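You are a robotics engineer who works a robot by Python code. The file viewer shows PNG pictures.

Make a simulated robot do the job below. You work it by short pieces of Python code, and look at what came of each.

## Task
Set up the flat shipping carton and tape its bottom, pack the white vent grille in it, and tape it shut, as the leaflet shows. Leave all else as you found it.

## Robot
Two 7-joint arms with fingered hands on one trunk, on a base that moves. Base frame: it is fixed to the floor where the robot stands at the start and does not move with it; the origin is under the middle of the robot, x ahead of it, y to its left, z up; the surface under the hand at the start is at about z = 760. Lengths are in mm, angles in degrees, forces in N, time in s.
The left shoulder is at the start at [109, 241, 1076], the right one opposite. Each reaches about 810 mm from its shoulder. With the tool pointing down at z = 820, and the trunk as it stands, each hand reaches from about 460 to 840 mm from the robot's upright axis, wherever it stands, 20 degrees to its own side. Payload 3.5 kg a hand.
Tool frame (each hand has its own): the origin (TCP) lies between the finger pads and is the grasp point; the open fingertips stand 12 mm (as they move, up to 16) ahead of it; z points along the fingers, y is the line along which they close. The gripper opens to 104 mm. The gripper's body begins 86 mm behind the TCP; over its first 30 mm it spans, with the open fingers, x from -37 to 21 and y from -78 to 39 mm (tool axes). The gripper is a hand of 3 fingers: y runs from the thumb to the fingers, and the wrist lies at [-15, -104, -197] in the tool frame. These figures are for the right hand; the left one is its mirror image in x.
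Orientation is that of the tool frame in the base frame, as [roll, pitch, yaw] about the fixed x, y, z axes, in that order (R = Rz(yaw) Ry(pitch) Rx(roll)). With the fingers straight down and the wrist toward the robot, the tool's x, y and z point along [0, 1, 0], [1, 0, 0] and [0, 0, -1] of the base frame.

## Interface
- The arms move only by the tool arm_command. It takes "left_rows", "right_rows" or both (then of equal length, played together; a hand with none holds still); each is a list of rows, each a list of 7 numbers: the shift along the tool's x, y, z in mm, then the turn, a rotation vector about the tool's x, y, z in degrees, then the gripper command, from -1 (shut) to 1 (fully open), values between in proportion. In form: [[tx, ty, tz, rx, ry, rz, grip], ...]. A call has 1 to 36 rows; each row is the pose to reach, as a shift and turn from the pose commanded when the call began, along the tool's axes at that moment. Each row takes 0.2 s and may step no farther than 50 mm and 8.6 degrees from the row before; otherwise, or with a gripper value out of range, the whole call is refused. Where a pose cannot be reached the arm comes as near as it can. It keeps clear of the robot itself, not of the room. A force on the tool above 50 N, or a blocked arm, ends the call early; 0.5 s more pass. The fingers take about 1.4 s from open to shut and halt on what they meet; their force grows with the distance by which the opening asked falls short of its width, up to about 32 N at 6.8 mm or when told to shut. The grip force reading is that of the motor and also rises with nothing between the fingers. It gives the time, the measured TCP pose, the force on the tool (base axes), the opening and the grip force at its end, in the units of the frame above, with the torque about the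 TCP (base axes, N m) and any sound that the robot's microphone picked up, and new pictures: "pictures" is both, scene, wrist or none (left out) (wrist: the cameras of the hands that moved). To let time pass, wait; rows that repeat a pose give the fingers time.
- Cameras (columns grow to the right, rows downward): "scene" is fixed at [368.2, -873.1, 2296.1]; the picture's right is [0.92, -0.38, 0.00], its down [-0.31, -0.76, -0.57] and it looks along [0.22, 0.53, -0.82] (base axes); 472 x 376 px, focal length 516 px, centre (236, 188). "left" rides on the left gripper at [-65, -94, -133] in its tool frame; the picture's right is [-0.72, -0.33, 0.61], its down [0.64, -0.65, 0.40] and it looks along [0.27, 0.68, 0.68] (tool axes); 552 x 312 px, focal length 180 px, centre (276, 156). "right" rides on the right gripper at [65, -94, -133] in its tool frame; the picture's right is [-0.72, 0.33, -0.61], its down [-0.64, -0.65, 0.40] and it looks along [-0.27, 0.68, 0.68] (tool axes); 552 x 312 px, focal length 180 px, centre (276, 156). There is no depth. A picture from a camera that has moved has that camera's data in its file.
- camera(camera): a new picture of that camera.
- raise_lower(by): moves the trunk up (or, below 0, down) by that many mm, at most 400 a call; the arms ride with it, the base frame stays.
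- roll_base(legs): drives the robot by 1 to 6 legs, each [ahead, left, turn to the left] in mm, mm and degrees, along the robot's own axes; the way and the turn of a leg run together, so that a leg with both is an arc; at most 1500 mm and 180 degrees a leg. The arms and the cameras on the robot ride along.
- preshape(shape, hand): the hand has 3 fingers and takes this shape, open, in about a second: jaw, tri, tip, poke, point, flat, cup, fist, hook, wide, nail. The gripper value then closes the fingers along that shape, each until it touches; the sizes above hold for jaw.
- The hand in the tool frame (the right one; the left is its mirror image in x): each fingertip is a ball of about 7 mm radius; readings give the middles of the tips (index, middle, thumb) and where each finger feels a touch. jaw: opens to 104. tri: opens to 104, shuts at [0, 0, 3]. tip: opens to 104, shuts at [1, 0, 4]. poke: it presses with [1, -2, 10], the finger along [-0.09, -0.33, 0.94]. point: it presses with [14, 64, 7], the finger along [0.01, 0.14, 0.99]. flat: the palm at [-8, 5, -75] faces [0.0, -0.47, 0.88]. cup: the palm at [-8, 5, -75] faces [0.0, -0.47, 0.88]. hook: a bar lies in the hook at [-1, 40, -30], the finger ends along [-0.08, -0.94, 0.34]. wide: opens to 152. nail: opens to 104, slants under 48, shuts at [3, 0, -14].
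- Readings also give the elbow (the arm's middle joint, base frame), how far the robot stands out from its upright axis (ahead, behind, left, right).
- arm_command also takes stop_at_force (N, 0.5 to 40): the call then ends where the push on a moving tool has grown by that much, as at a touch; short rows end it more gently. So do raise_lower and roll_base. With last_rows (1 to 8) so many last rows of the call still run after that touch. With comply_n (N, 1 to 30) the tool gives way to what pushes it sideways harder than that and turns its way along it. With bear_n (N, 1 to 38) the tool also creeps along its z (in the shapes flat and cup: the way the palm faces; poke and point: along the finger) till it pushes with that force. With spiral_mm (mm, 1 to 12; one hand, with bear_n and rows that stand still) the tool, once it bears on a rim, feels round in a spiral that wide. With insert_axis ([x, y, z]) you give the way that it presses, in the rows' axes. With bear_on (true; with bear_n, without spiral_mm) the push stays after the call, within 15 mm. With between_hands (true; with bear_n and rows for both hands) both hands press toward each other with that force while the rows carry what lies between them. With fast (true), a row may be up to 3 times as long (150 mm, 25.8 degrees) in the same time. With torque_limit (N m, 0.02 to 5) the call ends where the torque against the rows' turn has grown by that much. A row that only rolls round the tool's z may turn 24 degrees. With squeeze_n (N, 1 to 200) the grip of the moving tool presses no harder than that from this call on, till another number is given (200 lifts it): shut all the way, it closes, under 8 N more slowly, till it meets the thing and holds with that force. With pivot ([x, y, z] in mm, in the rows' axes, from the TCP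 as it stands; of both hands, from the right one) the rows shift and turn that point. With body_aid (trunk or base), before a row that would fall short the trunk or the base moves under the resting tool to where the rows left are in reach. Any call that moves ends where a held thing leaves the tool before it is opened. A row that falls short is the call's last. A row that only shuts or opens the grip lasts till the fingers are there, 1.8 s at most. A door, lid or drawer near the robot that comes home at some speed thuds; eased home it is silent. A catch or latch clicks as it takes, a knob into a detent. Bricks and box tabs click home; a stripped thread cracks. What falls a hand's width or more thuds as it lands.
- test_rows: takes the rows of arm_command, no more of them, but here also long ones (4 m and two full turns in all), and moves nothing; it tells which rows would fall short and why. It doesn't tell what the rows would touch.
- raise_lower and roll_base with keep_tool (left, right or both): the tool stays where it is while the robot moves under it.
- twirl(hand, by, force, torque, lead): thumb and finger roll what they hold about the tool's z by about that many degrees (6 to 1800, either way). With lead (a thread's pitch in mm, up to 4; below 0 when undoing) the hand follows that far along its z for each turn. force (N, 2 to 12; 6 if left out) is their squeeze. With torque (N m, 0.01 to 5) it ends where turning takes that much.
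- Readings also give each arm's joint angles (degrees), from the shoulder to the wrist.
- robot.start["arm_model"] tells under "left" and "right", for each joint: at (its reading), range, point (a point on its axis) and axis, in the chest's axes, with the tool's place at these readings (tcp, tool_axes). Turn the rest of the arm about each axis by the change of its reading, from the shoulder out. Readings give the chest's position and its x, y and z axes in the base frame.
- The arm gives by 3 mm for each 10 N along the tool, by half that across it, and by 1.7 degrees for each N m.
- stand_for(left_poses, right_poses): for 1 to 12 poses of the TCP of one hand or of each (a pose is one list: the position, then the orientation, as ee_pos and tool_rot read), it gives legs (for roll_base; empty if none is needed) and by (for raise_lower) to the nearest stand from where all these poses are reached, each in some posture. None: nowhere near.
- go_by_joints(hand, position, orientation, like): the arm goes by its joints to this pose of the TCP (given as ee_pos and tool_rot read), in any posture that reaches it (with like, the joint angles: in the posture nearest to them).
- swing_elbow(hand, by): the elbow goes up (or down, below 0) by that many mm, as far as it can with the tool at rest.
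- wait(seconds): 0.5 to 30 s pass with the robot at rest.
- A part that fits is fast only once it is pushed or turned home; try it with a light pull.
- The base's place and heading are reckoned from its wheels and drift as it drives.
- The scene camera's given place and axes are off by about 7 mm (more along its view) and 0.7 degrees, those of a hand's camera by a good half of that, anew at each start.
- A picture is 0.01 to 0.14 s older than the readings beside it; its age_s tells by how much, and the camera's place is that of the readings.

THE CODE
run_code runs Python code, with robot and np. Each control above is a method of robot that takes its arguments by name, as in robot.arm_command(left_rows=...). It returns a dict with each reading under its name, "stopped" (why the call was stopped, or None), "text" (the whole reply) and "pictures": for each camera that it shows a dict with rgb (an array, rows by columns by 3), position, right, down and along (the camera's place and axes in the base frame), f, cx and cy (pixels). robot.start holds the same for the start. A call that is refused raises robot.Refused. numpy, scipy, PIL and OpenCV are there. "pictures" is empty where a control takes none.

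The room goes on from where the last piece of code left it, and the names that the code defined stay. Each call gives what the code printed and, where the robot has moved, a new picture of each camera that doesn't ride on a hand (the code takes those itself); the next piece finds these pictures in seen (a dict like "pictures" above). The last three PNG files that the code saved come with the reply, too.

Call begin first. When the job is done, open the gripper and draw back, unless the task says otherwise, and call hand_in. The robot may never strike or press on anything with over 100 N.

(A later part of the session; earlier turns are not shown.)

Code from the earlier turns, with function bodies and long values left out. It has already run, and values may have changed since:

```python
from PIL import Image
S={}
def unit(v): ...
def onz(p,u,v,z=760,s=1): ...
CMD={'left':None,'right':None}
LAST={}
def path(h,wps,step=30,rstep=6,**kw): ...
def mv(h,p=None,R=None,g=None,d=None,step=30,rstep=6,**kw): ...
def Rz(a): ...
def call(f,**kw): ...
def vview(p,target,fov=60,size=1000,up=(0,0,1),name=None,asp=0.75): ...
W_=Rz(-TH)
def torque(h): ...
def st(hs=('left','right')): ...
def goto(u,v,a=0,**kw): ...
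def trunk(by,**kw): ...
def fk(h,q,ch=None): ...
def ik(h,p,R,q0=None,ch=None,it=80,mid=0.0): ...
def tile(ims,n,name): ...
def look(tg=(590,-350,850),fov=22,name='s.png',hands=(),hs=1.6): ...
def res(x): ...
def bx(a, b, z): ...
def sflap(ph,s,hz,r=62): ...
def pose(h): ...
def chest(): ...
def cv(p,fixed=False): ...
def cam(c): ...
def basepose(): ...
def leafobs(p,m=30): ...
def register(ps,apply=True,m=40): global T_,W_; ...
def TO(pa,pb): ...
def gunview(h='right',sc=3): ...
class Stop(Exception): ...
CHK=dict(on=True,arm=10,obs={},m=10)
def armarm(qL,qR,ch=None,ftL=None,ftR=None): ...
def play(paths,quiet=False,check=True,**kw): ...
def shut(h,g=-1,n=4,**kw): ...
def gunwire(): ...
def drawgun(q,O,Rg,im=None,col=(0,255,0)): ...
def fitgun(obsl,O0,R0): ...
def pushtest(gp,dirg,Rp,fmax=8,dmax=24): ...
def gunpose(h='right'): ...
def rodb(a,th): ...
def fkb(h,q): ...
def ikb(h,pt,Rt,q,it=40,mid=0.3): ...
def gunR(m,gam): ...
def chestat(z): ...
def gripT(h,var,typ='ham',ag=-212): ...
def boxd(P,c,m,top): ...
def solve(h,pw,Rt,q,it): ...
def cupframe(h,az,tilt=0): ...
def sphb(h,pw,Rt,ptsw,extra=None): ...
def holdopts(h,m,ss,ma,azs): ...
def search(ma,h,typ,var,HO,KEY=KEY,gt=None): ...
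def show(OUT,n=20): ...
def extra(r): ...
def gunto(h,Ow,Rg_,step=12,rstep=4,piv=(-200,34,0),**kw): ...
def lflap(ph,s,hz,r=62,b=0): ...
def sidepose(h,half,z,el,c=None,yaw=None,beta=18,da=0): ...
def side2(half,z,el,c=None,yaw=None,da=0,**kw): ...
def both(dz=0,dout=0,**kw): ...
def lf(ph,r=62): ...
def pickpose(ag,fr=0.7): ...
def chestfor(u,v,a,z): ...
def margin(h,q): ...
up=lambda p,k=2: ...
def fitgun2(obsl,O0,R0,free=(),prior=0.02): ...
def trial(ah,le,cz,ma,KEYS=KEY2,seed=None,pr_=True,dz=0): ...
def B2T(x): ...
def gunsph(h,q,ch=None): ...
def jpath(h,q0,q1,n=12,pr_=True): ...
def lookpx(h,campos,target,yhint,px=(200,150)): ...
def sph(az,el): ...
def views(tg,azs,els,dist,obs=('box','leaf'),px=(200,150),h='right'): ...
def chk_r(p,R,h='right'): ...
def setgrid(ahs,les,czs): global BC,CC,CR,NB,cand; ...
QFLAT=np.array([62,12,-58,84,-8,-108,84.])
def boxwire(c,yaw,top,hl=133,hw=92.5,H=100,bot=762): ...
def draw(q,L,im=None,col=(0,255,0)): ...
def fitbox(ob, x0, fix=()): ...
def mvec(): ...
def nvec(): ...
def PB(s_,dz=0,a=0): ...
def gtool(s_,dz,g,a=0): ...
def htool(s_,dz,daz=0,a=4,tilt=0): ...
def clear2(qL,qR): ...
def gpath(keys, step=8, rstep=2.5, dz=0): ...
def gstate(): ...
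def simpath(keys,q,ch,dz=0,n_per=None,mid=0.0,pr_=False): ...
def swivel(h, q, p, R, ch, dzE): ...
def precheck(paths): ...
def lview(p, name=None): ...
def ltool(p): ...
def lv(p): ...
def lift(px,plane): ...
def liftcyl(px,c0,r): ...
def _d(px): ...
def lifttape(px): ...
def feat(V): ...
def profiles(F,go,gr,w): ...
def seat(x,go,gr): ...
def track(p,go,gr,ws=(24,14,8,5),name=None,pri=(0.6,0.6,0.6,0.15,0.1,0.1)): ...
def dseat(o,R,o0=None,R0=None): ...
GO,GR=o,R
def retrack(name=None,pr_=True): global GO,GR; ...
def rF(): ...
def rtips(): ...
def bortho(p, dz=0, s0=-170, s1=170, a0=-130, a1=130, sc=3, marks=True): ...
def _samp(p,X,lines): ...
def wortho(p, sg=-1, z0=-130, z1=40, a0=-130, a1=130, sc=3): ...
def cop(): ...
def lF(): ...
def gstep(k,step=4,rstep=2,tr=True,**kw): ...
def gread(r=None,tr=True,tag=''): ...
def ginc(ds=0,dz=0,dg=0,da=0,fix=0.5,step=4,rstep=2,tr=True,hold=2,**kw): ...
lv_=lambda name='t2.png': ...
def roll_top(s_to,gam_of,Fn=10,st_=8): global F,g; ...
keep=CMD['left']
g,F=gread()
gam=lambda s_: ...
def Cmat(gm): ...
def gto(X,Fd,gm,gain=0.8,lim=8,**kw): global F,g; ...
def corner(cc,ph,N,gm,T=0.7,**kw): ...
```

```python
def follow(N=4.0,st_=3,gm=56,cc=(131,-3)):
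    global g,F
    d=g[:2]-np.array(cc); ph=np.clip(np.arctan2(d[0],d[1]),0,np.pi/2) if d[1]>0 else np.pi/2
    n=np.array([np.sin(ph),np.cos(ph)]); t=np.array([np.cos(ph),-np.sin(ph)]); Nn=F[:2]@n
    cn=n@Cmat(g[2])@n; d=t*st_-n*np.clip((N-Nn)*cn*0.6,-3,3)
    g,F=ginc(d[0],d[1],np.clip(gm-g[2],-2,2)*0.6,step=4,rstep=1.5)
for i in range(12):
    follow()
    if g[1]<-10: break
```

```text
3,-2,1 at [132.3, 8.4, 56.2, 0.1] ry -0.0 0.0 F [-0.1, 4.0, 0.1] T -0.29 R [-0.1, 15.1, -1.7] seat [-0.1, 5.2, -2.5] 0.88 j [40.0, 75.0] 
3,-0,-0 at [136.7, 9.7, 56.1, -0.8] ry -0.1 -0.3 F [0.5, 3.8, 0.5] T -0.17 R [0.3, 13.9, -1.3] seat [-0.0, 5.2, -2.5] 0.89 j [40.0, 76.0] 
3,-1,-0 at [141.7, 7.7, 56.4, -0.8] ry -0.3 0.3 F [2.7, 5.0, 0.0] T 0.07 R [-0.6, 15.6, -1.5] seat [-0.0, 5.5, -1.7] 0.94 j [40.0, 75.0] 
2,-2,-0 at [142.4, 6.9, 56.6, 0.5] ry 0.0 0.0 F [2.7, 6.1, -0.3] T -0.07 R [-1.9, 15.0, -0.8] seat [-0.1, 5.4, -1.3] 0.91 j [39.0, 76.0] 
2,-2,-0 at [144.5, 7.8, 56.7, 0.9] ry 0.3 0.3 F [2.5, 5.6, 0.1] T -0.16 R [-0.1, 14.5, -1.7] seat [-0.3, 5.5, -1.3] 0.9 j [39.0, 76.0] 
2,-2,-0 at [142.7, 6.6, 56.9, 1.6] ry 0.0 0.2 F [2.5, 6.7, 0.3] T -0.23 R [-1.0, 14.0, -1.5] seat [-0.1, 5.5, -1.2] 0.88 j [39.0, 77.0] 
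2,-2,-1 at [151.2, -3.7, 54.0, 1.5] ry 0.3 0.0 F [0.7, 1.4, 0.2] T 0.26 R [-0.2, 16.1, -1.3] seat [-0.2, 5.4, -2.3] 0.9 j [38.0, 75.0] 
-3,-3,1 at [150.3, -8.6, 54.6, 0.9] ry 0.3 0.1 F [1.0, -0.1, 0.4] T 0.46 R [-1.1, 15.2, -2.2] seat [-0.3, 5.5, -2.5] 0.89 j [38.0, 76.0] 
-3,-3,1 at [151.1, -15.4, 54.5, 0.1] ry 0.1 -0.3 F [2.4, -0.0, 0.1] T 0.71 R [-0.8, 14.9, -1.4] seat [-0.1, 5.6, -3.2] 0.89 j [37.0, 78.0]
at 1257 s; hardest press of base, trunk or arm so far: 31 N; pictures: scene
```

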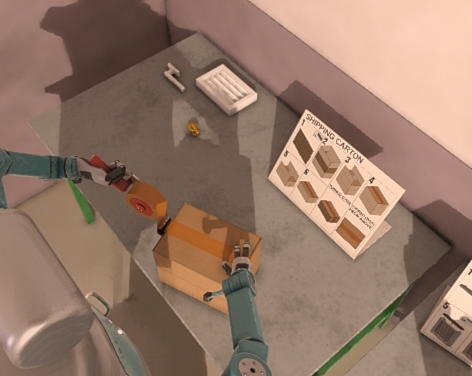

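```python
for i in range(3):
    g,F=ginc(-np.clip((5-F[0])*0.9,-3,3),np.clip((5-F[0])*0.8,-3,3),0.3)
    if F[0]>4.3: break
for i in range(14):
    if g[1]<-53: break
    e=np.clip((5-F[0])*0.7,-2.5,2.5); g,F=ginc(-e,-min(5,g[1]+56)+0.8*e,np.clip(56-g[2],-2,2)*0.5)
s=look(PB(100,0),18); lv_();
```

```text
-2,2,0 at [151.0, -13.7, 54.2, 1.3] ry 0.2 0.0 F [2.7, -0.1, 0.1] T 0.73 R [-0.5, 15.7, -2.7] seat [-0.1, 5.5, -3.5] 0.88 j [38.0, 77.0] 
-2,2,0 at [151.8, -14.1, 53.8, -1.6] ry 0.0 -0.2 F [3.2, 0.1, 0.2] T 0.81 R [-0.2, 16.1, -0.8] seat [-0.2, 5.5, -3.8] 0.89 j [38.0, 77.0] 
-2,1,0 at [151.3, -14.1, 53.8, -1.1] ry -0.1 0.1 F [2.2, -0.3, 0.0] T 0.87 R [-0.4, 14.9, -1.6] seat [-0.1, 5.5, -4.4] 0.89 j [38.0, 77.0] 
   >> heard: rip
-2,-3,1 at [150.5, -18.2, 54.1, -0.2] ry -0.2 -0.1 F [3.6, 0.1, 0.4] T 0.91 R [-0.4, 15.2, -1.9] seat [-0.4, 5.5, -4.9] 0.9 j [37.0, 79.0] ['heard: rip']
   >> heard: rip
-1,-4,1 at [151.4, -25.3, 54.8, 1.2] ry 0.1 -0.0 F [3.8, 0.4, 0.3] T 0.92 R [0.6, 16.5, -0.9] seat [-0.2, 5.4, -5.2] 0.89 j [37.0, 80.0] ['heard: rip']
-1,-4,1 at [150.8, -29.8, 55.1, -0.4] ry 0.3 -0.3 F [3.6, -0.3, -0.1] T 0.91 R [-0.5, 16.6, -1.5] seat [-0.1, 5.5, -5.5] 0.91 j [36.0, 82.0] 
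-1,-4,0 at [150.3, -34.9, 55.5, -0.4] ry 0.0 -0.2 F [4.1, 0.5, -0.1] T 0.94 R [-1.4, 13.4, -1.6] seat [-0.1, 5.4, -5.6] 0.88 j [36.0, 83.0] 
   >> heard: rip
-1,-4,0 at [152.1, -41.1, 54.4, -0.9] ry 0.2 -0.7 F [4.2, 0.1, 0.6] T 0.99 R [0.2, 15.8, -2.5] seat [0.4, 5.1, -6.9] 0.78 j [36.0, 84.0] ['heard: rip']
-1,-5,1 at [150.4, -43.0, 55.9, -1.7] ry -0.3 0.0 F [4.1, -0.1, 0.1] T 0.97 R [-1.2, 16.0, -1.5] seat [-0.4, 5.3, -6.1] 0.85 j [35.0, 86.0] 
-1,-4,0 at [151.6, -50.3, 55.6, -0.5] ry -0.1 -0.3 F [4.4, 0.4, 0.3] T 1.01 R [-1.3, 15.3, -1.1] seat [-0.1, 5.2, -6.3] 0.81 j [34.0, 86.0] 
-0,-5,0 at [149.5, -55.0, 55.7, -0.9] ry -0.1 0.0 F [3.6, -0.1, -0.0] T 0.98 R [-1.1, 15.9, -1.8] seat [-0.2, 4.8, -6.4] 0.81 j [34.0, 87.0]
at 1270 s; hardest press of base, trunk or arm so far: 31 N; pictures: scene, s.png, t2.png
```

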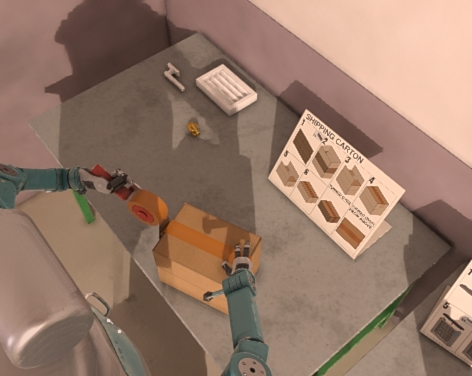

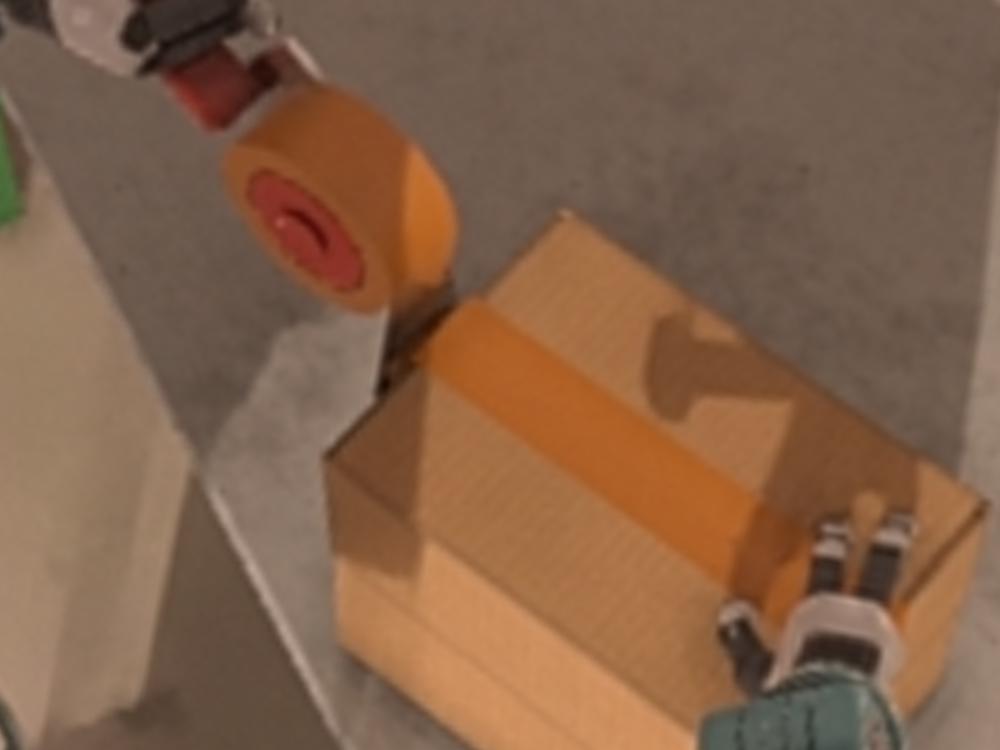

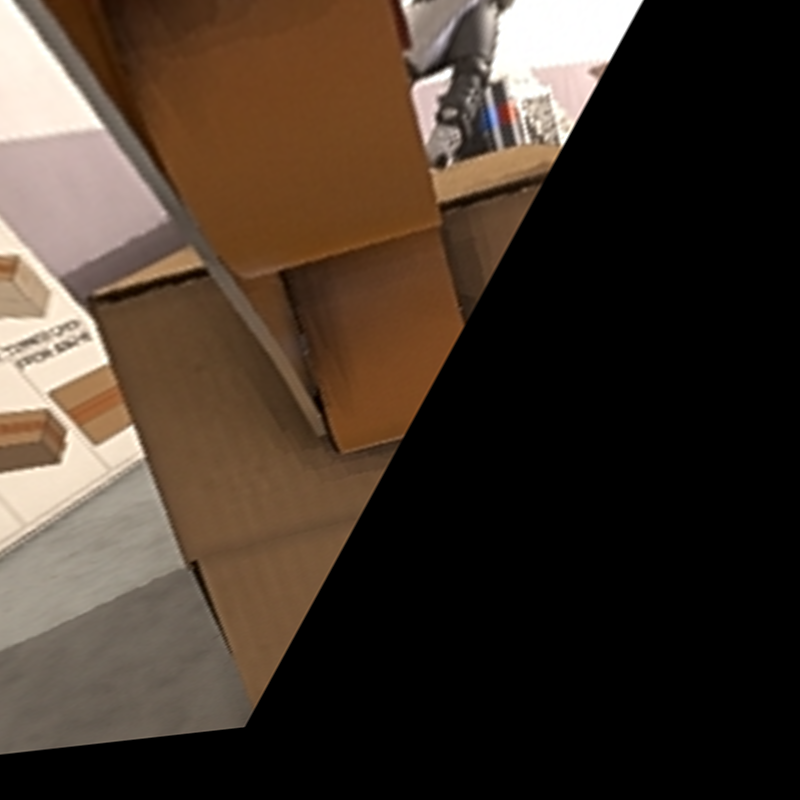

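```python
for i in range(3):
    if g[1]<-64: break
    e=np.clip((4.5-F[0])*0.7,-2.5,2.5); g,F=ginc(-e,-min(5,g[1]+67)+0.8*e,0)
for i in range(8):
    e=np.clip((3.5-F[0])*0.8,-2.5,2.5); g,F=ginc(-e,0.6*e+np.clip((-66-g[1])*0.4,-2,2),-2.5)
    if 'heard' in LAST['r']['text'] and 'heard: rip\n' not in LAST['r']['text']+'\n': break
s=look(PB(100,0),18); lv_();
```

```text
-1,-4,0 at [150.0, -58.7, 55.7, 2.3] ry -0.1 0.4 F [3.9, -0.2, -0.2] T 1.01 R [-0.6, 16.4, -1.5] seat [-0.4, 5.0, -6.5] 0.78 j [34.0, 87.0] 
-0,-5,0 at [151.7, -63.6, 55.6, -1.4] ry -0.4 -0.1 F [4.1, 0.2, 0.4] T 1.04 R [-1.9, 15.6, -0.1] seat [-0.5, 5.0, -6.8] 0.79 j [33.0, 89.0] 
-0,-3,0 at [150.0, -68.3, 55.4, -1.5] ry -0.1 -0.2 F [4.4, 0.3, 0.0] T 1.07 R [-2.2, 14.8, -2.4] seat [-0.4, 5.0, -7.0] 0.8 j [33.0, 90.0] 
1,0,-2 at [150.3, -66.2, 53.2, 0.6] ry 0.1 0.0 F [3.0, -0.2, 0.0] T 0.85 R [0.4, 16.2, -0.1] seat [-0.2, 4.9, -7.0] 0.79 j [33.0, 84.0] 
-0,0,-2 at [150.6, -66.6, 50.5, -1.8] ry -0.0 0.0 F [2.7, -0.4, 0.2] T 0.88 R [-1.6, 15.7, -0.2] seat [-0.4, 4.9, -7.1] 0.81 j [34.0, 78.0] 
-1,1,-2 at [150.8, -67.0, 47.7, 1.2] ry 0.1 0.3 F [2.5, -0.3, 0.1] T 0.89 R [0.1, 16.8, -0.7] seat [-0.4, 5.0, -7.2] 0.8 j [34.0, 73.0] 
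-1,1,-2 at [150.5, -64.5, 45.1, 1.6] ry 0.1 0.3 F [3.5, -0.3, 0.2] T 0.94 R [-1.4, 15.5, -1.0] seat [-0.5, 5.2, -7.4] 0.89 j [34.0, 69.0] 
-0,-1,-2 at [149.4, -67.1, 42.8, 0.9] ry 0.3 -0.1 F [2.8, -0.7, 0.4] T 0.84 R [0.9, 15.5, -1.8] seat [-0.4, 5.1, -7.3] 0.89 j [34.0, 64.0] 
   >> heard: snap
-1,1,-2 at [152.8, -65.0, 39.9, -1.1] ry 0.3 -0.2 F [5.5, 1.3, 0.2] T 0.92 R [-1.2, 16.0, -0.2] seat [-0.3, 5.1, -7.4] 0.89 j [35.0, 59.0] ['heard: snap']
at 1281 s; hardest press of base, trunk or arm so far: 31 N; pictures: scene, s.png, t2.png
```

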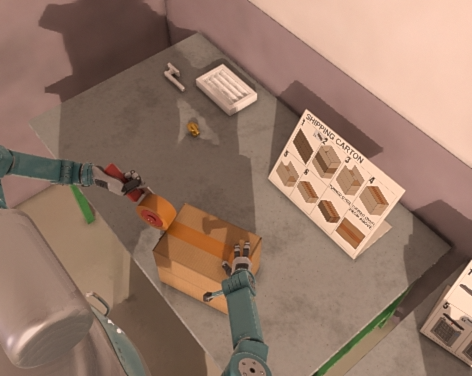

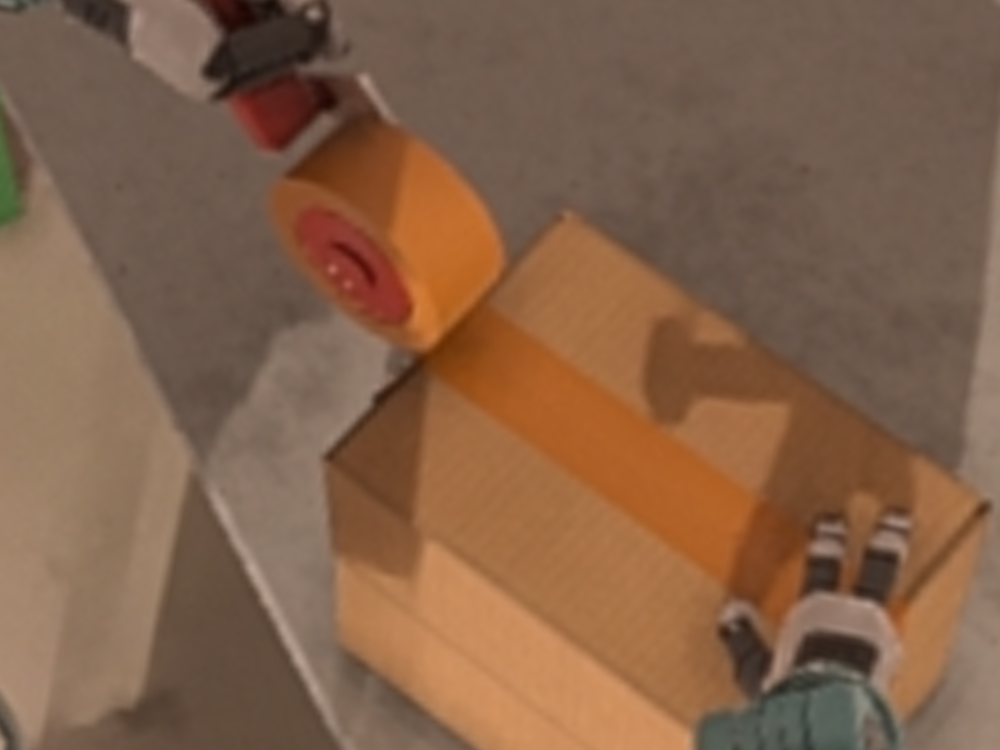

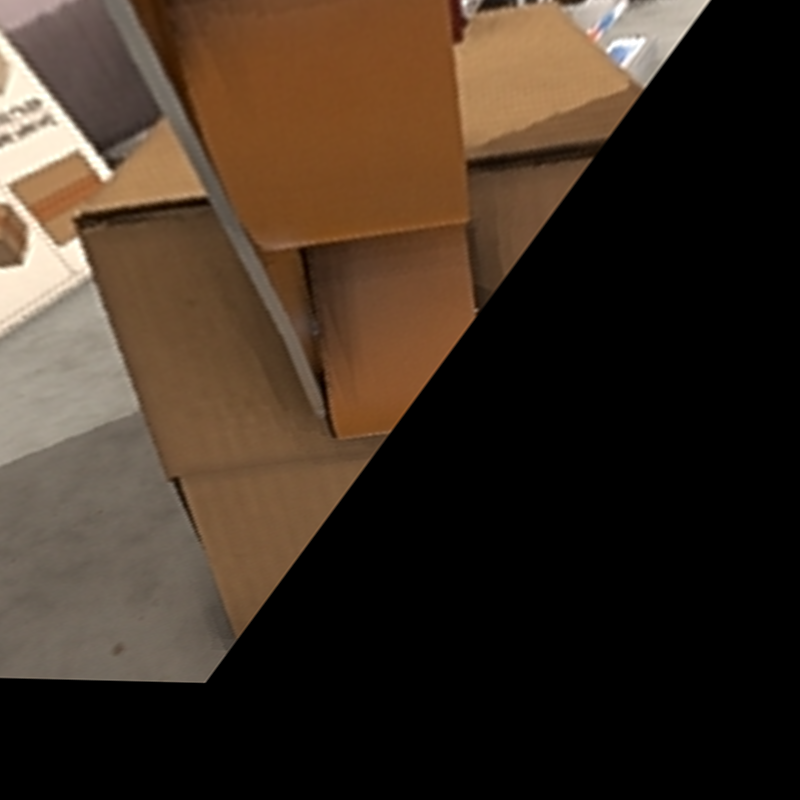

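```python
for i in range(5):
    g,F=ginc(6,-2 if i<2 else 0,0,fix=0)
for i in range(3):
    g,F=ginc(15,0,0,fix=0,step=8)
s=look(PB(100,0),18); lv_();
```

```text
6,-2,0 at [149.8, -64.5, 41.4, 0.6] ry 0.0 0.0 F [1.6, -0.7, -0.4] T 0.54 R [0.1, 15.3, -1.3] seat [-0.4, 5.1, -6.7] 0.91 j [35.0, 61.0] 
6,-2,0 at [152.7, -64.9, 42.5, 0.2] ry 0.4 0.3 F [-0.0, -0.1, 0.3] T 0.23 R [0.3, 15.9, -2.0] seat [-0.2, 5.2, -6.1] 0.88 j [35.0, 62.0] 
6,0,0 at [157.0, -63.9, 42.4, 0.6] ry 0.2 0.1 F [-0.4, -0.5, -0.0] T 0.24 R [-0.3, 14.1, -2.2] seat [-0.2, 4.9, -6.2] 0.81 j [35.0, 64.0] 
6,0,0 at [163.5, -65.0, 42.4, 1.4] ry 0.5 0.1 F [-0.1, -0.1, 0.1] T 0.23 R [0.1, 15.3, -2.4] seat [-0.0, 5.1, -6.2] 0.9 j [34.0, 65.0] 
6,0,0 at [170.6, -64.2, 42.5, 0.2] ry 0.3 0.3 F [-0.2, -0.1, 0.2] T 0.23 R [0.3, 16.1, -2.0] seat [-0.3, 5.1, -6.1] 0.84 j [34.0, 66.0] 
15,0,0 at [184.9, -63.6, 42.6, 1.5] ry 0.2 0.6 F [0.3, -0.0, 0.2] T 0.23 R [1.0, 15.9, -1.8] seat [-0.5, 5.2, -6.0] 0.88 j [34.0, 68.0] 
15,0,0 at [199.4, -64.3, 42.6, -0.0] ry 0.2 0.4 F [-0.5, -0.5, -0.1] T 0.23 R [0.8, 15.8, -2.6] seat [-0.5, 5.1, -6.0] 0.89 j [34.0, 71.0] 
15,0,0 at [215.2, -63.2, 42.7, 1.4] ry 0.1 0.6 F [-0.2, -0.4, 0.1] T 0.24 R [0.4, 15.2, -0.6] seat [-0.6, 5.1, -5.9] 0.9 j [33.0, 74.0]
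at 1292 s; hardest press of base, trunk or arm so far: 31 N; pictures: scene, s.png, t2.png
```

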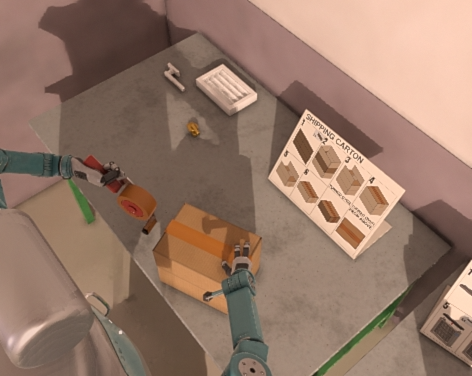

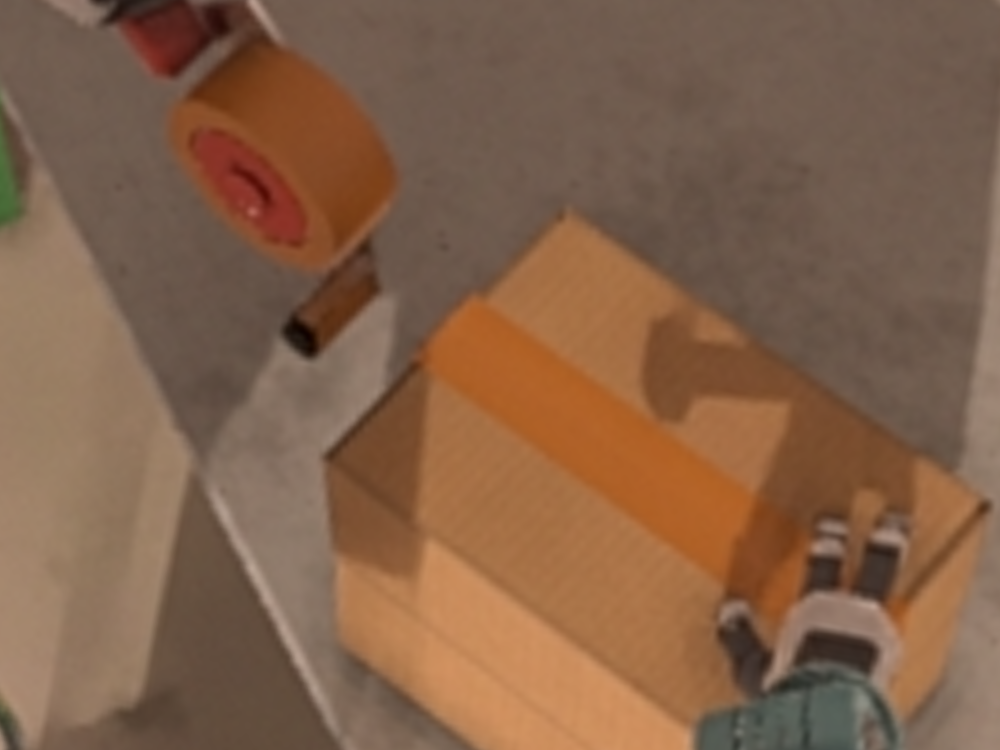

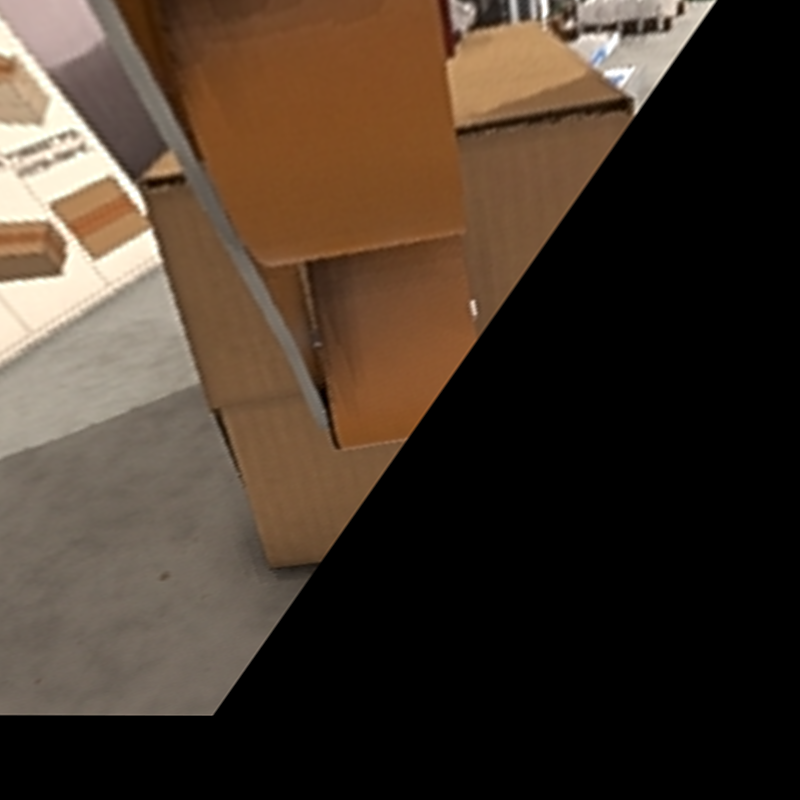

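```python
mv('left',d=-nvec()*75,quiet=True,stop_at_force=5); A=cam('left')
for dz in (-4,5,40): mv('right',*htool(-88,dz,-15,0,5),step=5,quiet=True)
mv('right',*htool(-230,60,-15,-120,0),step=20,quiet=True); call('wait',seconds=2)
A2=cam('left'); s=look(PB(0,0),20)
tile([wortho(A,1),wortho(A2,1)],2,'t1.png'); vview(A2,PB(133,-50),55,1000,name='t2.png');
```

```text
at 1303 s; hardest press of base, trunk or arm so far: 31 N; pictures: scene, s.png, t1.png, t2.png
```

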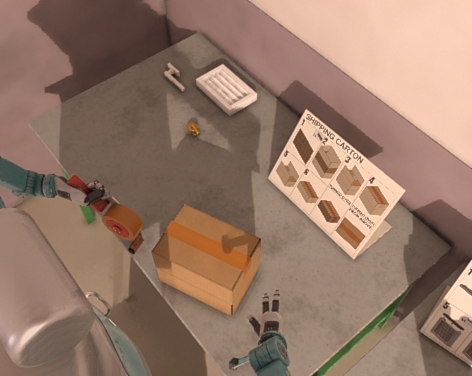

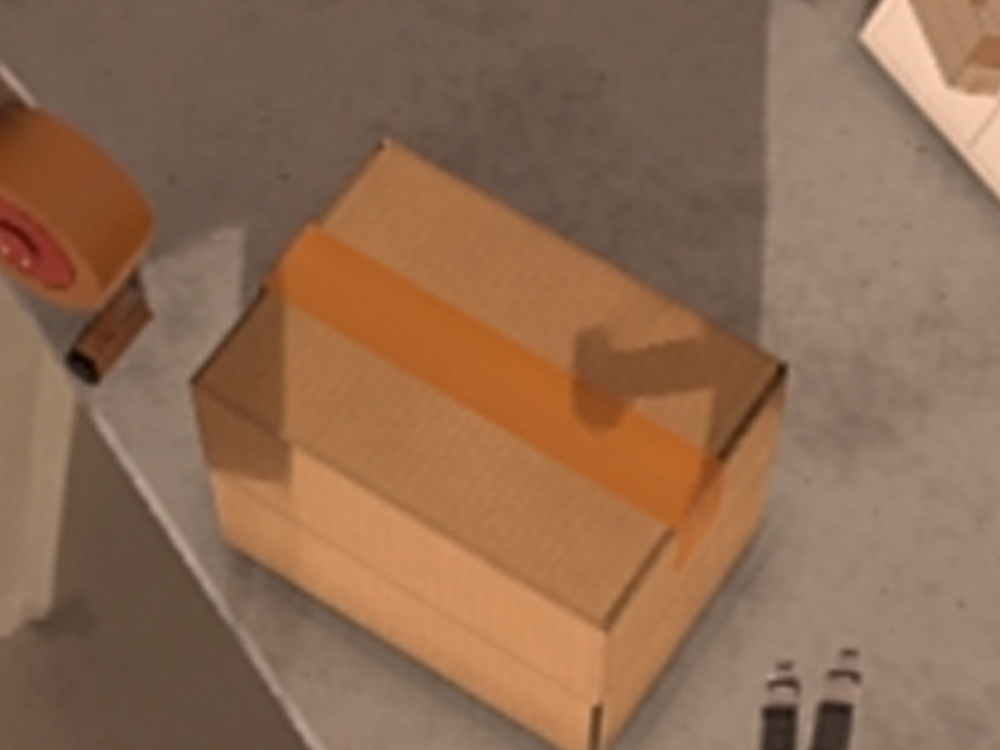

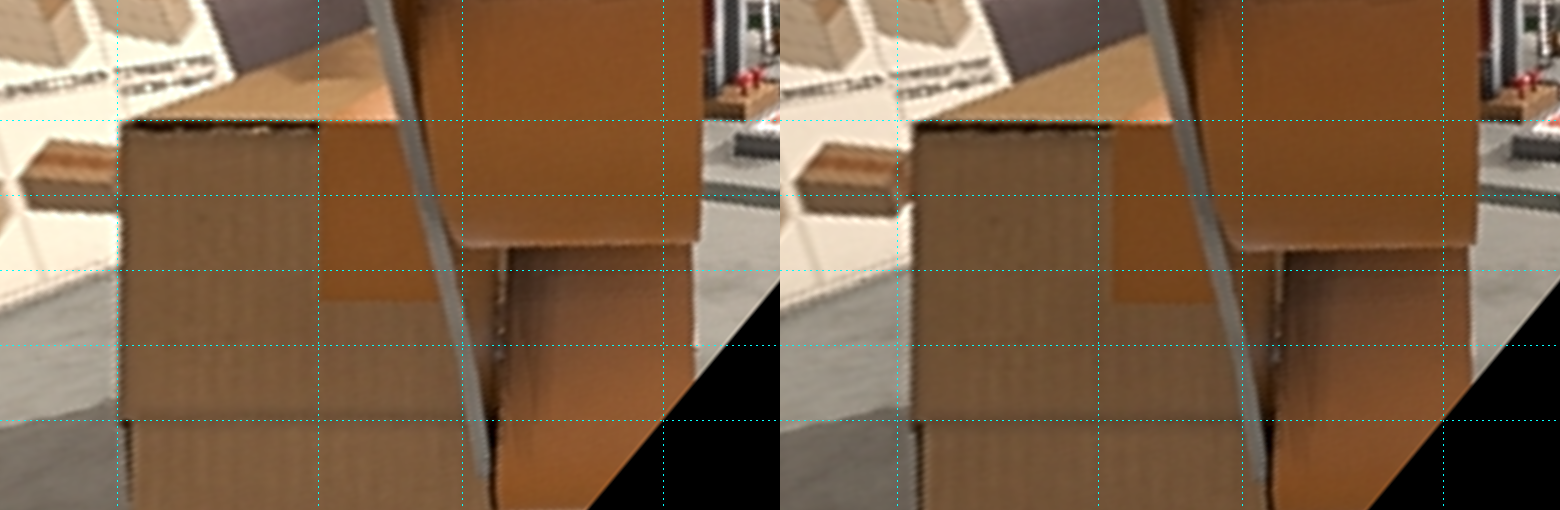

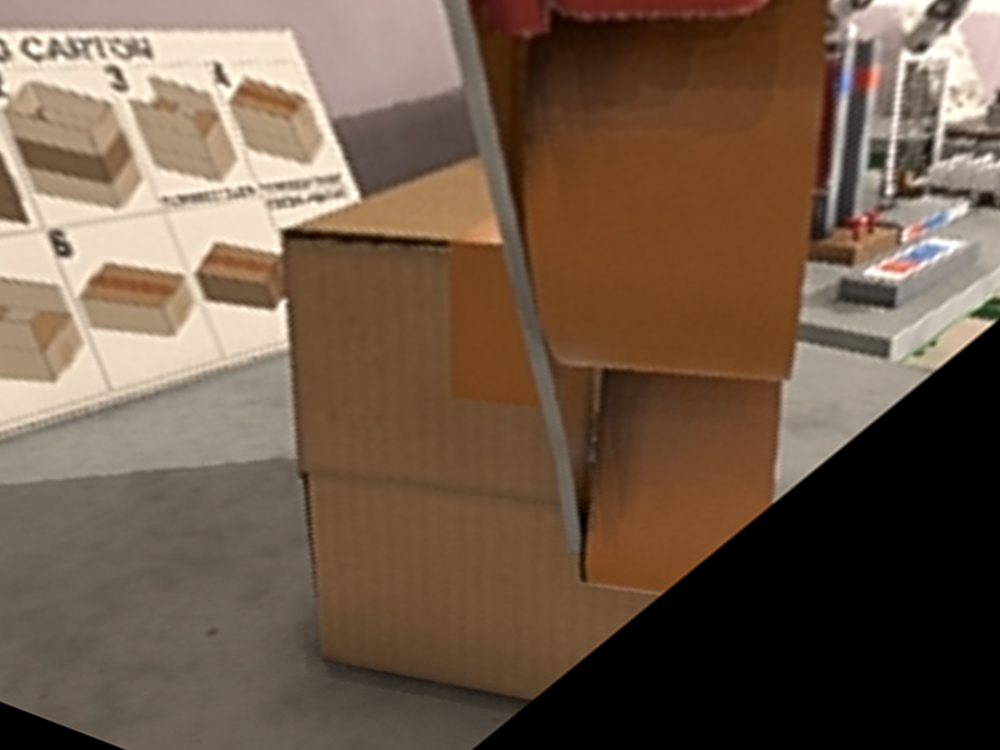

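```python
CHK['obs']['box']=([350,-520,762],[640,-185,960])
VW=views(PB(-133,-30),(-90,-110),(15,30),230,px=(170,140))
```

```text
-90 15 None
-90 30 (13, 265, 365, 18, array([ 59.,   8., -93.,  37., -26.,  63., -35.]))
-110 15 (33, 271, 365, 38, array([ 40.,  11., -59.,  45., -28.,  50.,  -9.]))
-110 30 (56, 310, 365, 68, array([  64.,    6., -111.,   35.,   24.,   36.,   17.]))
at 1303 s; hardest press of base, trunk or arm so far: 31 N; pictures: none, as the robot has not moved
```

```python
p,R=htool(-330,20,15,10,0); chk_r(p,R)
mv('right',p,R); B=cam('right'); Image.fromarray(wortho(B,-1)).save('t1.png'); vview(B,PB(-100,-40),70,1000,name='t2.png');
```

```text
[ 658. -726.  954.] [  61.   10.  -79.   19.  122.  -50. -100.] 74 2 gun 450 fing (364.9944708732212, 'upper', 'upper') {'leaf': 255, 'lwall': 1485, 'bwall': 550, 'box': 82, 'table': 220}
Traceback (most recent call last):
  File "code3", line 49, in path
    return play({h:interp(p0,R0,G[h],wps,step,rstep)},**kw)
  File "code67", line 20, in play
    if check and CHK['on']: precheck(paths)
                            ~~~~~~~~^^^^^^^
  File "code149", line 3, in precheck
    _precheck0(paths)
    ~~~~~~~~~~^^^^^^^
  File "code86", line 10, in precheck
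    if e1>8 or e2>4: raise Stop(f'{h} unreachable {e1:.0f} {e2:.0f} row {i}/{n} {q[h]}')
                     ^^^^^^^^^^^^^^^^^^^^^^^^^^^^^^^^^^^^^^^^^^^^^^^^^^^^^^^^^^^^^^^^^^^
Stop: right unreachable 36 1 row 5/7 [ 61.3   9.8 -80.9  19.  121.6 -47.2 -95.5]
at 1303 s; hardest press of base, trunk or arm so far: 31 N; pictures: none, as the robot has not moved
```

```python
COMS=[]
def comrec():
    call('wait',seconds=1.0); O,Rg=gunpose('left'); F=W_@np.array(S['left_mean force']); T=torque('left'); COMS.append((Rg.T@(pose('left')[0]-O),Rg.T@F,Rg.T@T))
comrec()
mv('left',d=[0,0,60],quiet=True); trunk(110)
retrack()
for k in [(180,12,38),(133,12,35),(90,12,28),(50,12,20),(0,12,10),(-40,12,5)]:
    play({'left':gpath([k],15,3,110)},quiet=True); print(k,np.round(S['left_joint angles']),np.round(S['left_elbow'])[2])
comrec()
JP=jpath('left',np.array(S['left_joint angles'],float),QFLAT,8)
print('fist in gun frame',[np.round(GR.T@(np.array(t)-GO)).tolist() for t in S['left_fingertips']],[np.round(GR.T@(np.array(t)-GO)).tolist() for t in S['left_touch']])
print('jaw open',[np.round(GR.T@(np.array(t)-GO)).tolist() for t in ([-6,59,3],[11,59,4],[0,-60,2])],'palm',np.round(GR.T@(np.array([8,5,-75])-GO)))
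```

```text
chest [  24.  -547.1 1539.5] [-633.0, 121.0]
   seat [ -6.2 -22.9 -19.5] [-0.9  5.2 -5.9] 0.79
(180, 12, 38) [  4.  92. -54.  90.  40.  56. -56.] 1528.0
(133, 12, 35) [  7.  90. -50. 100.  39.  41. -58.] 1519.0
(90, 12, 28) [ 14.  84. -46. 109.  28.  18. -52.] 1497.0
(50, 12, 20) [ 60.  77. -86. 114.   1.  -2. -23.] 1496.0
(0, 12, 10) [  90.   59. -114.  113.   18.  -20.  -30.] 1524.0
(-40, 12, 5) [  93.   45. -118.  106.   24.  -26.  -28.] 1541.0
0.0 [ 588. -405. 1290.] roller [ 512. -388. 1079.] other 110 own 54 trunk 348 zmin 1052
0.12 [ 612. -415. 1308.] roller [ 538. -442. 1098.] other 101 own 54 trunk 376 zmin 1071
0.25 [ 631. -423. 1328.] roller [ 572. -503. 1127.] other 77 own 54 trunk 407 zmin 1100
0.38 [ 644. -429. 1347.] roller [ 614. -562. 1168.] other 64 own 54 trunk 420 zmin 1141
0.5 [ 651. -431. 1363.] roller [ 663. -607. 1223.] other 123 own 54 trunk 424 zmin 1196
0.62 [ 652. -429. 1373.] roller [ 716. -626. 1286.] other 204 own 54 trunk 424 zmin 1259
0.75 [ 649. -422. 1376.] roller [ 767. -611. 1347.] other 276 own 54 trunk 420 zmin 1320
0.88 [ 640. -411. 1372.] roller [ 807. -559. 1396.] other 312 own 54 trunk 412 zmin 1360
1.0 [ 624. -397. 1360.] roller [ 826. -476. 1421.] other 309 own 46 trunk 400 zmin 1360
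fist in gun frame [[-228.0, 39.0, -21.0], [-234.0, 55.0, -20.0], [-185.0, 55.0, -36.0]] [[-228.0, 39.0, -20.0], [-236.0, 48.0, -20.0], [-231.0, 26.0, -20.0]]
jaw open [[-167.0, 103.0, -33.0], [-179.0, 115.0, -35.0], [-239.0, 27.0, -91.0]] palm [-237.   52.    7.]
at 1315 s; hardest press of base, trunk or arm so far: 31 N; pictures: scene
```

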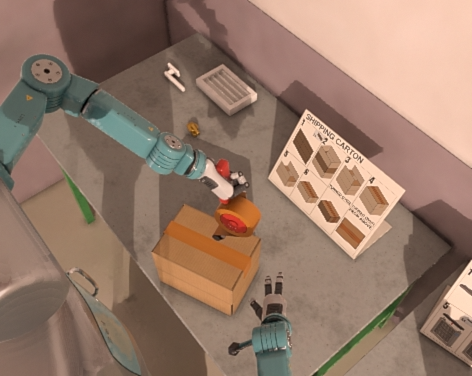

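```python
b=basepose(); Rt,c=cupframe('right',b[2]+10); mv('right',B2T([450,-260,1250]),Rt)
JP=jpath('left',np.array(S['left_joint angles'],float),QFLAT,8,False)
path('left',JP[1:],step=20,rstep=5); retrack(); comrec()
A_=[];b_=[]
for p,F_,T_q in COMS:
    F_=unit(F_)*3.9; Sx=np.array([[0,F_[2],-F_[1]],[-F_[2],0,F_[0]],[F_[1],-F_[0],0]]); A_.append(Sx); b_.append(T_q*1000+Sx@p)
print('CoM in gun frame',np.linalg.lstsq(np.vstack(A_),np.concatenate(b_),rcond=None)[0])
print(gunpose('left'))
```

```text
right p [ 458.7 -823.3 1249.5] z [0.13, -0.09, -0.99] y [0.69, 0.72, 0.03] F [ 0.5 -0.4  0.1] T [-0.01, -0.04, -0.01] w 58.2 gf 0.1 j [ 51  66 -62 113  67 -50  -5]
  left p [ 624.1 -396.7 1362.1] z [0.36, 0.21, -0.91] y [0.64, 0.66, 0.4] F [ 0.6 -0.  -3.6] T [0.03, 0.41, 0.04] w 0.0 gf 0.1 j [  65   13  -60   84   -3 -108   85]
   seat [ -4.5 -19.  -20.5] [-0.8  5.5 -5. ] 0.91
CoM in gun frame [-107.8   56.5    4. ]
(array([ 828.3, -471.6, 1418.2]), array([[ 1. ,  0.1,  0.1],
       [-0.1,  1. ,  0.1],
       [-0. , -0.1,  1. ]]))
at 1326 s; hardest press of base, trunk or arm so far: 31 N; pictures: scene
```

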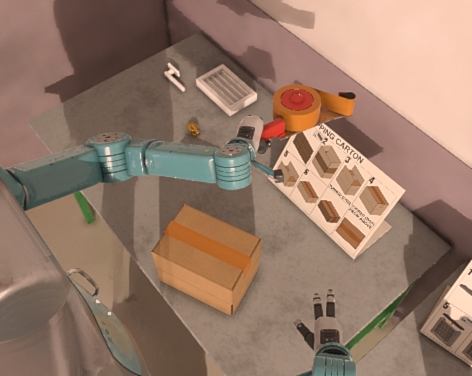

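```python
def dockpose(Ow,yaw,go=None,gr=None):
    go=GO if go is None else go; gr=GR if gr is None else gr
    Rt=Rz(yaw)@gr.T; return np.array(Ow,float)-Rt@go,Rt
DOCK=np.array([480,400,790.]); DY=15; out=[]
for hd in (5,15,25,35):
  for ah in (500,560,620):
    for le in (0,100,200,300):
      for cz in (1080,1140,1200):
        p,R=dockpose(DOCK,DY); bp=p-Rz(hd)@[ah,le,0]; ch=chestfor(bp[0],bp[1],hd,cz); q=QFLAT; mm=99
        for pp in (p+[0,0,120],p,p-R[:,2]*90):
            q,e1,e2_=ik('left',pp,R,q,ch,it=40,mid=0.3); mm=min(mm,margin('left',q)-e1-e2_)
        out.append((round(mm),hd,ah,le,cz,np.round(bp[:2]),np.round(q),np.round(fk('left',q,ch)[2][3])))
for o in sorted(out,key=lambda o:-o[0])[:12]: print(o)
```

```text
(46, 35, 620, 300, 1200, array([ -72., -191.]), array([ 30.,  36., -51.,  97., -25., -69.,  90.]), array([-147.,  245.,  971.]))
(36, 25, 620, 300, 1200, array([-171., -124.]), array([ 30.,  27., -48.,  92., -30., -78.,  90.]), array([-143.,  286.,  952.]))
(36, 35, 620, 200, 1200, array([-129., -109.]), array([ 32.,  21., -54.,  92., -33., -77.,  87.]), array([-145.,  278.,  944.]))
(35, 35, 560, 300, 1200, array([ -23., -157.]), array([ 21.,  41., -50., 109., -30., -74.,  92.]), array([-144.,  271.,  967.]))
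(33, 35, 620, 300, 1140, array([ -72., -191.]), array([ 34.,  41., -48., 111., -20., -78.,  84.]), array([-147.,  272.,  924.]))
(29, 25, 560, 300, 1200, array([-117.,  -98.]), array([ 18.,  29., -42., 105., -36., -81.,  87.]), array([-141.,  297.,  935.]))
(29, 35, 560, 200, 1200, array([-80., -75.]), array([ 20.,  22., -49., 104., -40., -80.,  83.]), array([-144.,  286.,  923.]))
(28, 15, 620, 300, 1200, array([-257.,  -40.]), array([ 30.,  17., -41.,  84., -38., -84.,  89.]), array([-136.,  312.,  939.]))
(28, 25, 620, 200, 1200, array([-213.,  -33.]), array([ 31.,  11., -49.,  84., -40., -83.,  88.]), array([-138.,  307.,  935.]))
(27, 25, 620, 300, 1140, array([-171., -124.]), array([ 31.,  28., -40., 107., -29., -86.,  78.]), array([-139.,  295.,  887.]))
(27, 35, 620, 200, 1140, array([-129., -109.]), array([ 32.,  21., -46., 107., -33., -84.,  75.]), array([-140.,  282.,  875.]))
(25, 35, 500, 200, 1200, array([-31., -40.]), array([  7.,  21., -45., 114., -49., -79.,  79.]), array([-145.,  280.,  909.]))
at 1326 s; hardest press of base, trunk or arm so far: 31 N; pictures: none, as the robot has not moved
```

```python
goto(-260,-500,-2)
mv('right',d=[0,0,170],quiet=True); trunk(1200-chest()[0][2]); st()
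goto(-200,-124,25); goto(-171,-124,25); st(); retrack()
s=look((450,100,800),40,hands=('left','right'))
```

```text
base [-269.7 -496.8   -2.1]
chest [-215.9 -501.  1199.3] [-294.0, 460.0]
  left p [ 337.3 -350.6 1022.4] z [0.35, 0.21, -0.92] y [0.65, 0.66, 0.39] F [ 0.5  0.8 -4.1] T [0.05, 0.41, 0.0] w 0.0 gf 0.0 j [  51   -1  -33   96  -37 -108   58]
  right p [ 167.8 -778.5 1080.7] z [0.14, -0.1, -0.99] y [0.69, 0.72, 0.02] F [ 0.8  0.  -0.9] T [0.0, -0.04, 0.01] w 58.2 gf 0.1 j [ 63  66 -32 125  83 -81   0]
base [-195.6 -114.8   26. ]
base [-173.8 -129.    25.2]
  left p [ 299.1  284.  1019.3] z [0.2, 0.34, -0.92] y [0.28, 0.88, 0.38] F [ 0.2 -0.1 -4.7] T [-0.15, 0.4, 0.0] w 0.0 gf 0.0 j [  51   -1  -33   96  -37 -108   58]
  right p [ 344.9 -173.1 1080.3] z [0.17, -0.03, -0.99] y [0.29, 0.96, 0.02] F [-0.6  0.1  0.3] T [0.04, -0.01, 0.0] w 58.2 gf 0.1 j [ 63  66 -32 125  83 -81   0]
   seat [ -4.5 -18.  -20.9] [-0.4  5.5 -4.7] 0.86
at 1353 s; hardest press of base, trunk or arm so far: 31 N; pictures: scene, s.png, h.png
```

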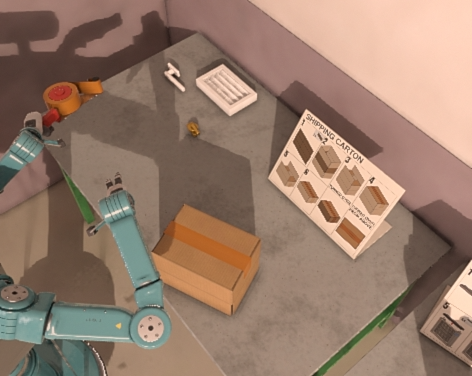

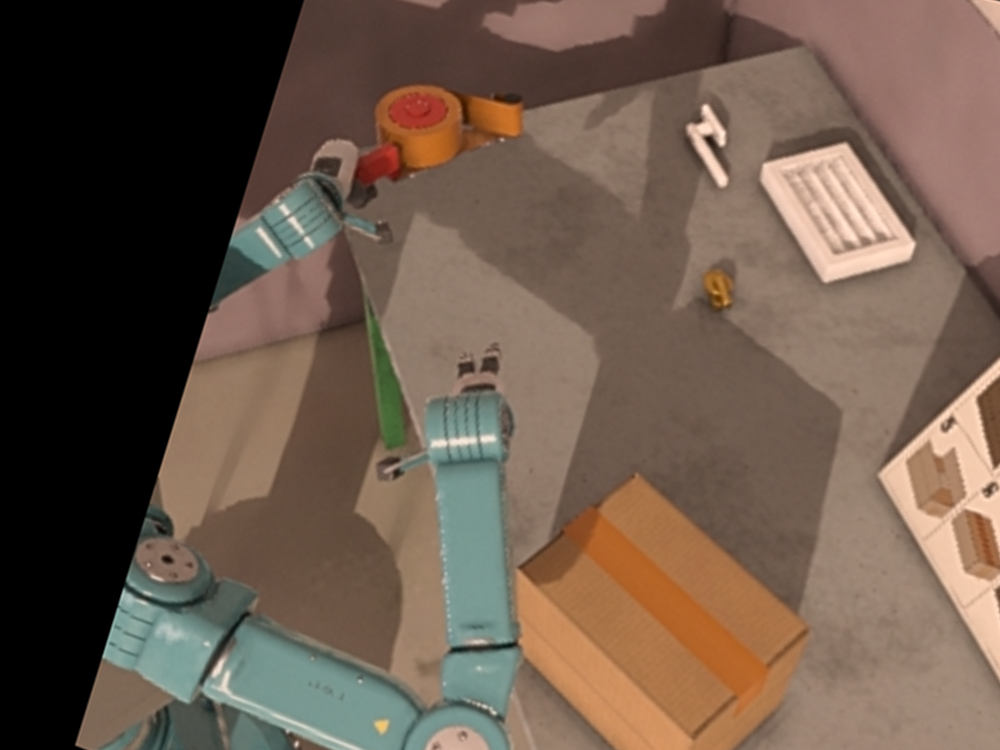

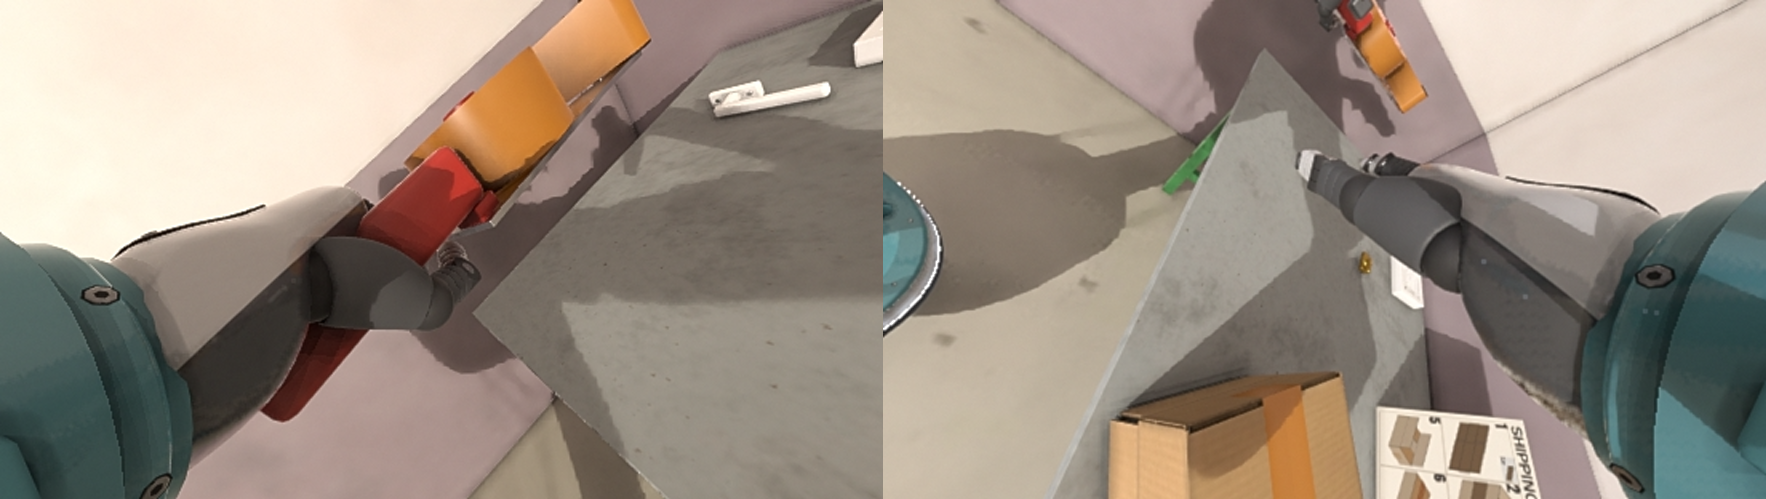

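```python
A=LAST['left'];B=LAST['right']
print([np.round(onz(A,x/1.6,y/1.6,762)) for x,y in((474,315),(560,398),(660,497))],[np.round(onz(B,(x-883)/1.6,y/1.6,762)) for x,y in((1265,48),(1165,268),(1060,495))])
gunto('left',DOCK+[0,0,60],Rz(DY),step=20); retrack(); gunto('left',DOCK+[0,0,40],Rz(DY),step=20)
A=cam('left'); O,Rg=gunpose('left'); print(O,np.round(Rg,3))
q=vview(A,O+Rg@np.array([-150,30,-50]),100,1000); Image.fromarray(draw(q,[[(323,200,762),(323,620,762),(700,620,762)]],drawgun(q,O,Rg))).save('t1.png')
```

```text
[array([304., 616., 762.]), array([309., 373., 762.]), array([311., 251., 762.])] [array([306., 630., 762.]), array([333., -65., 762.]), array([ 342., -322.,  762.])]
  left p [264.4 409.2 789.1] z [0.28, 0.4, -0.87] y [0.39, 0.78, 0.48] F [ 0.4  0.5 -4. ] T [-0.08, 0.36, -0.01] w 0.0 gf 0.1 j [ 31  18 -33  78 -36 -64  82]
   seat [ -4.2 -17.2 -21. ] [-0.8  5.6 -4.6] 0.96
  left p [263.8 410.5 769.2] z [0.28, 0.4, -0.87] y [0.39, 0.78, 0.49] F [-0.4  0.5 -3.6] T [-0.05, 0.36, 0.01] w 0.0 gf 0.1 j [ 30  17 -34  74 -39 -61  86]
[480.  400.6 826.8] [[ 1.  -0.3  0. ]
 [ 0.3  1.   0. ]
 [-0.   0.   1. ]]
at 1357 s; hardest press of base, trunk or arm so far: 31 N; pictures: scene, t1.png
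```

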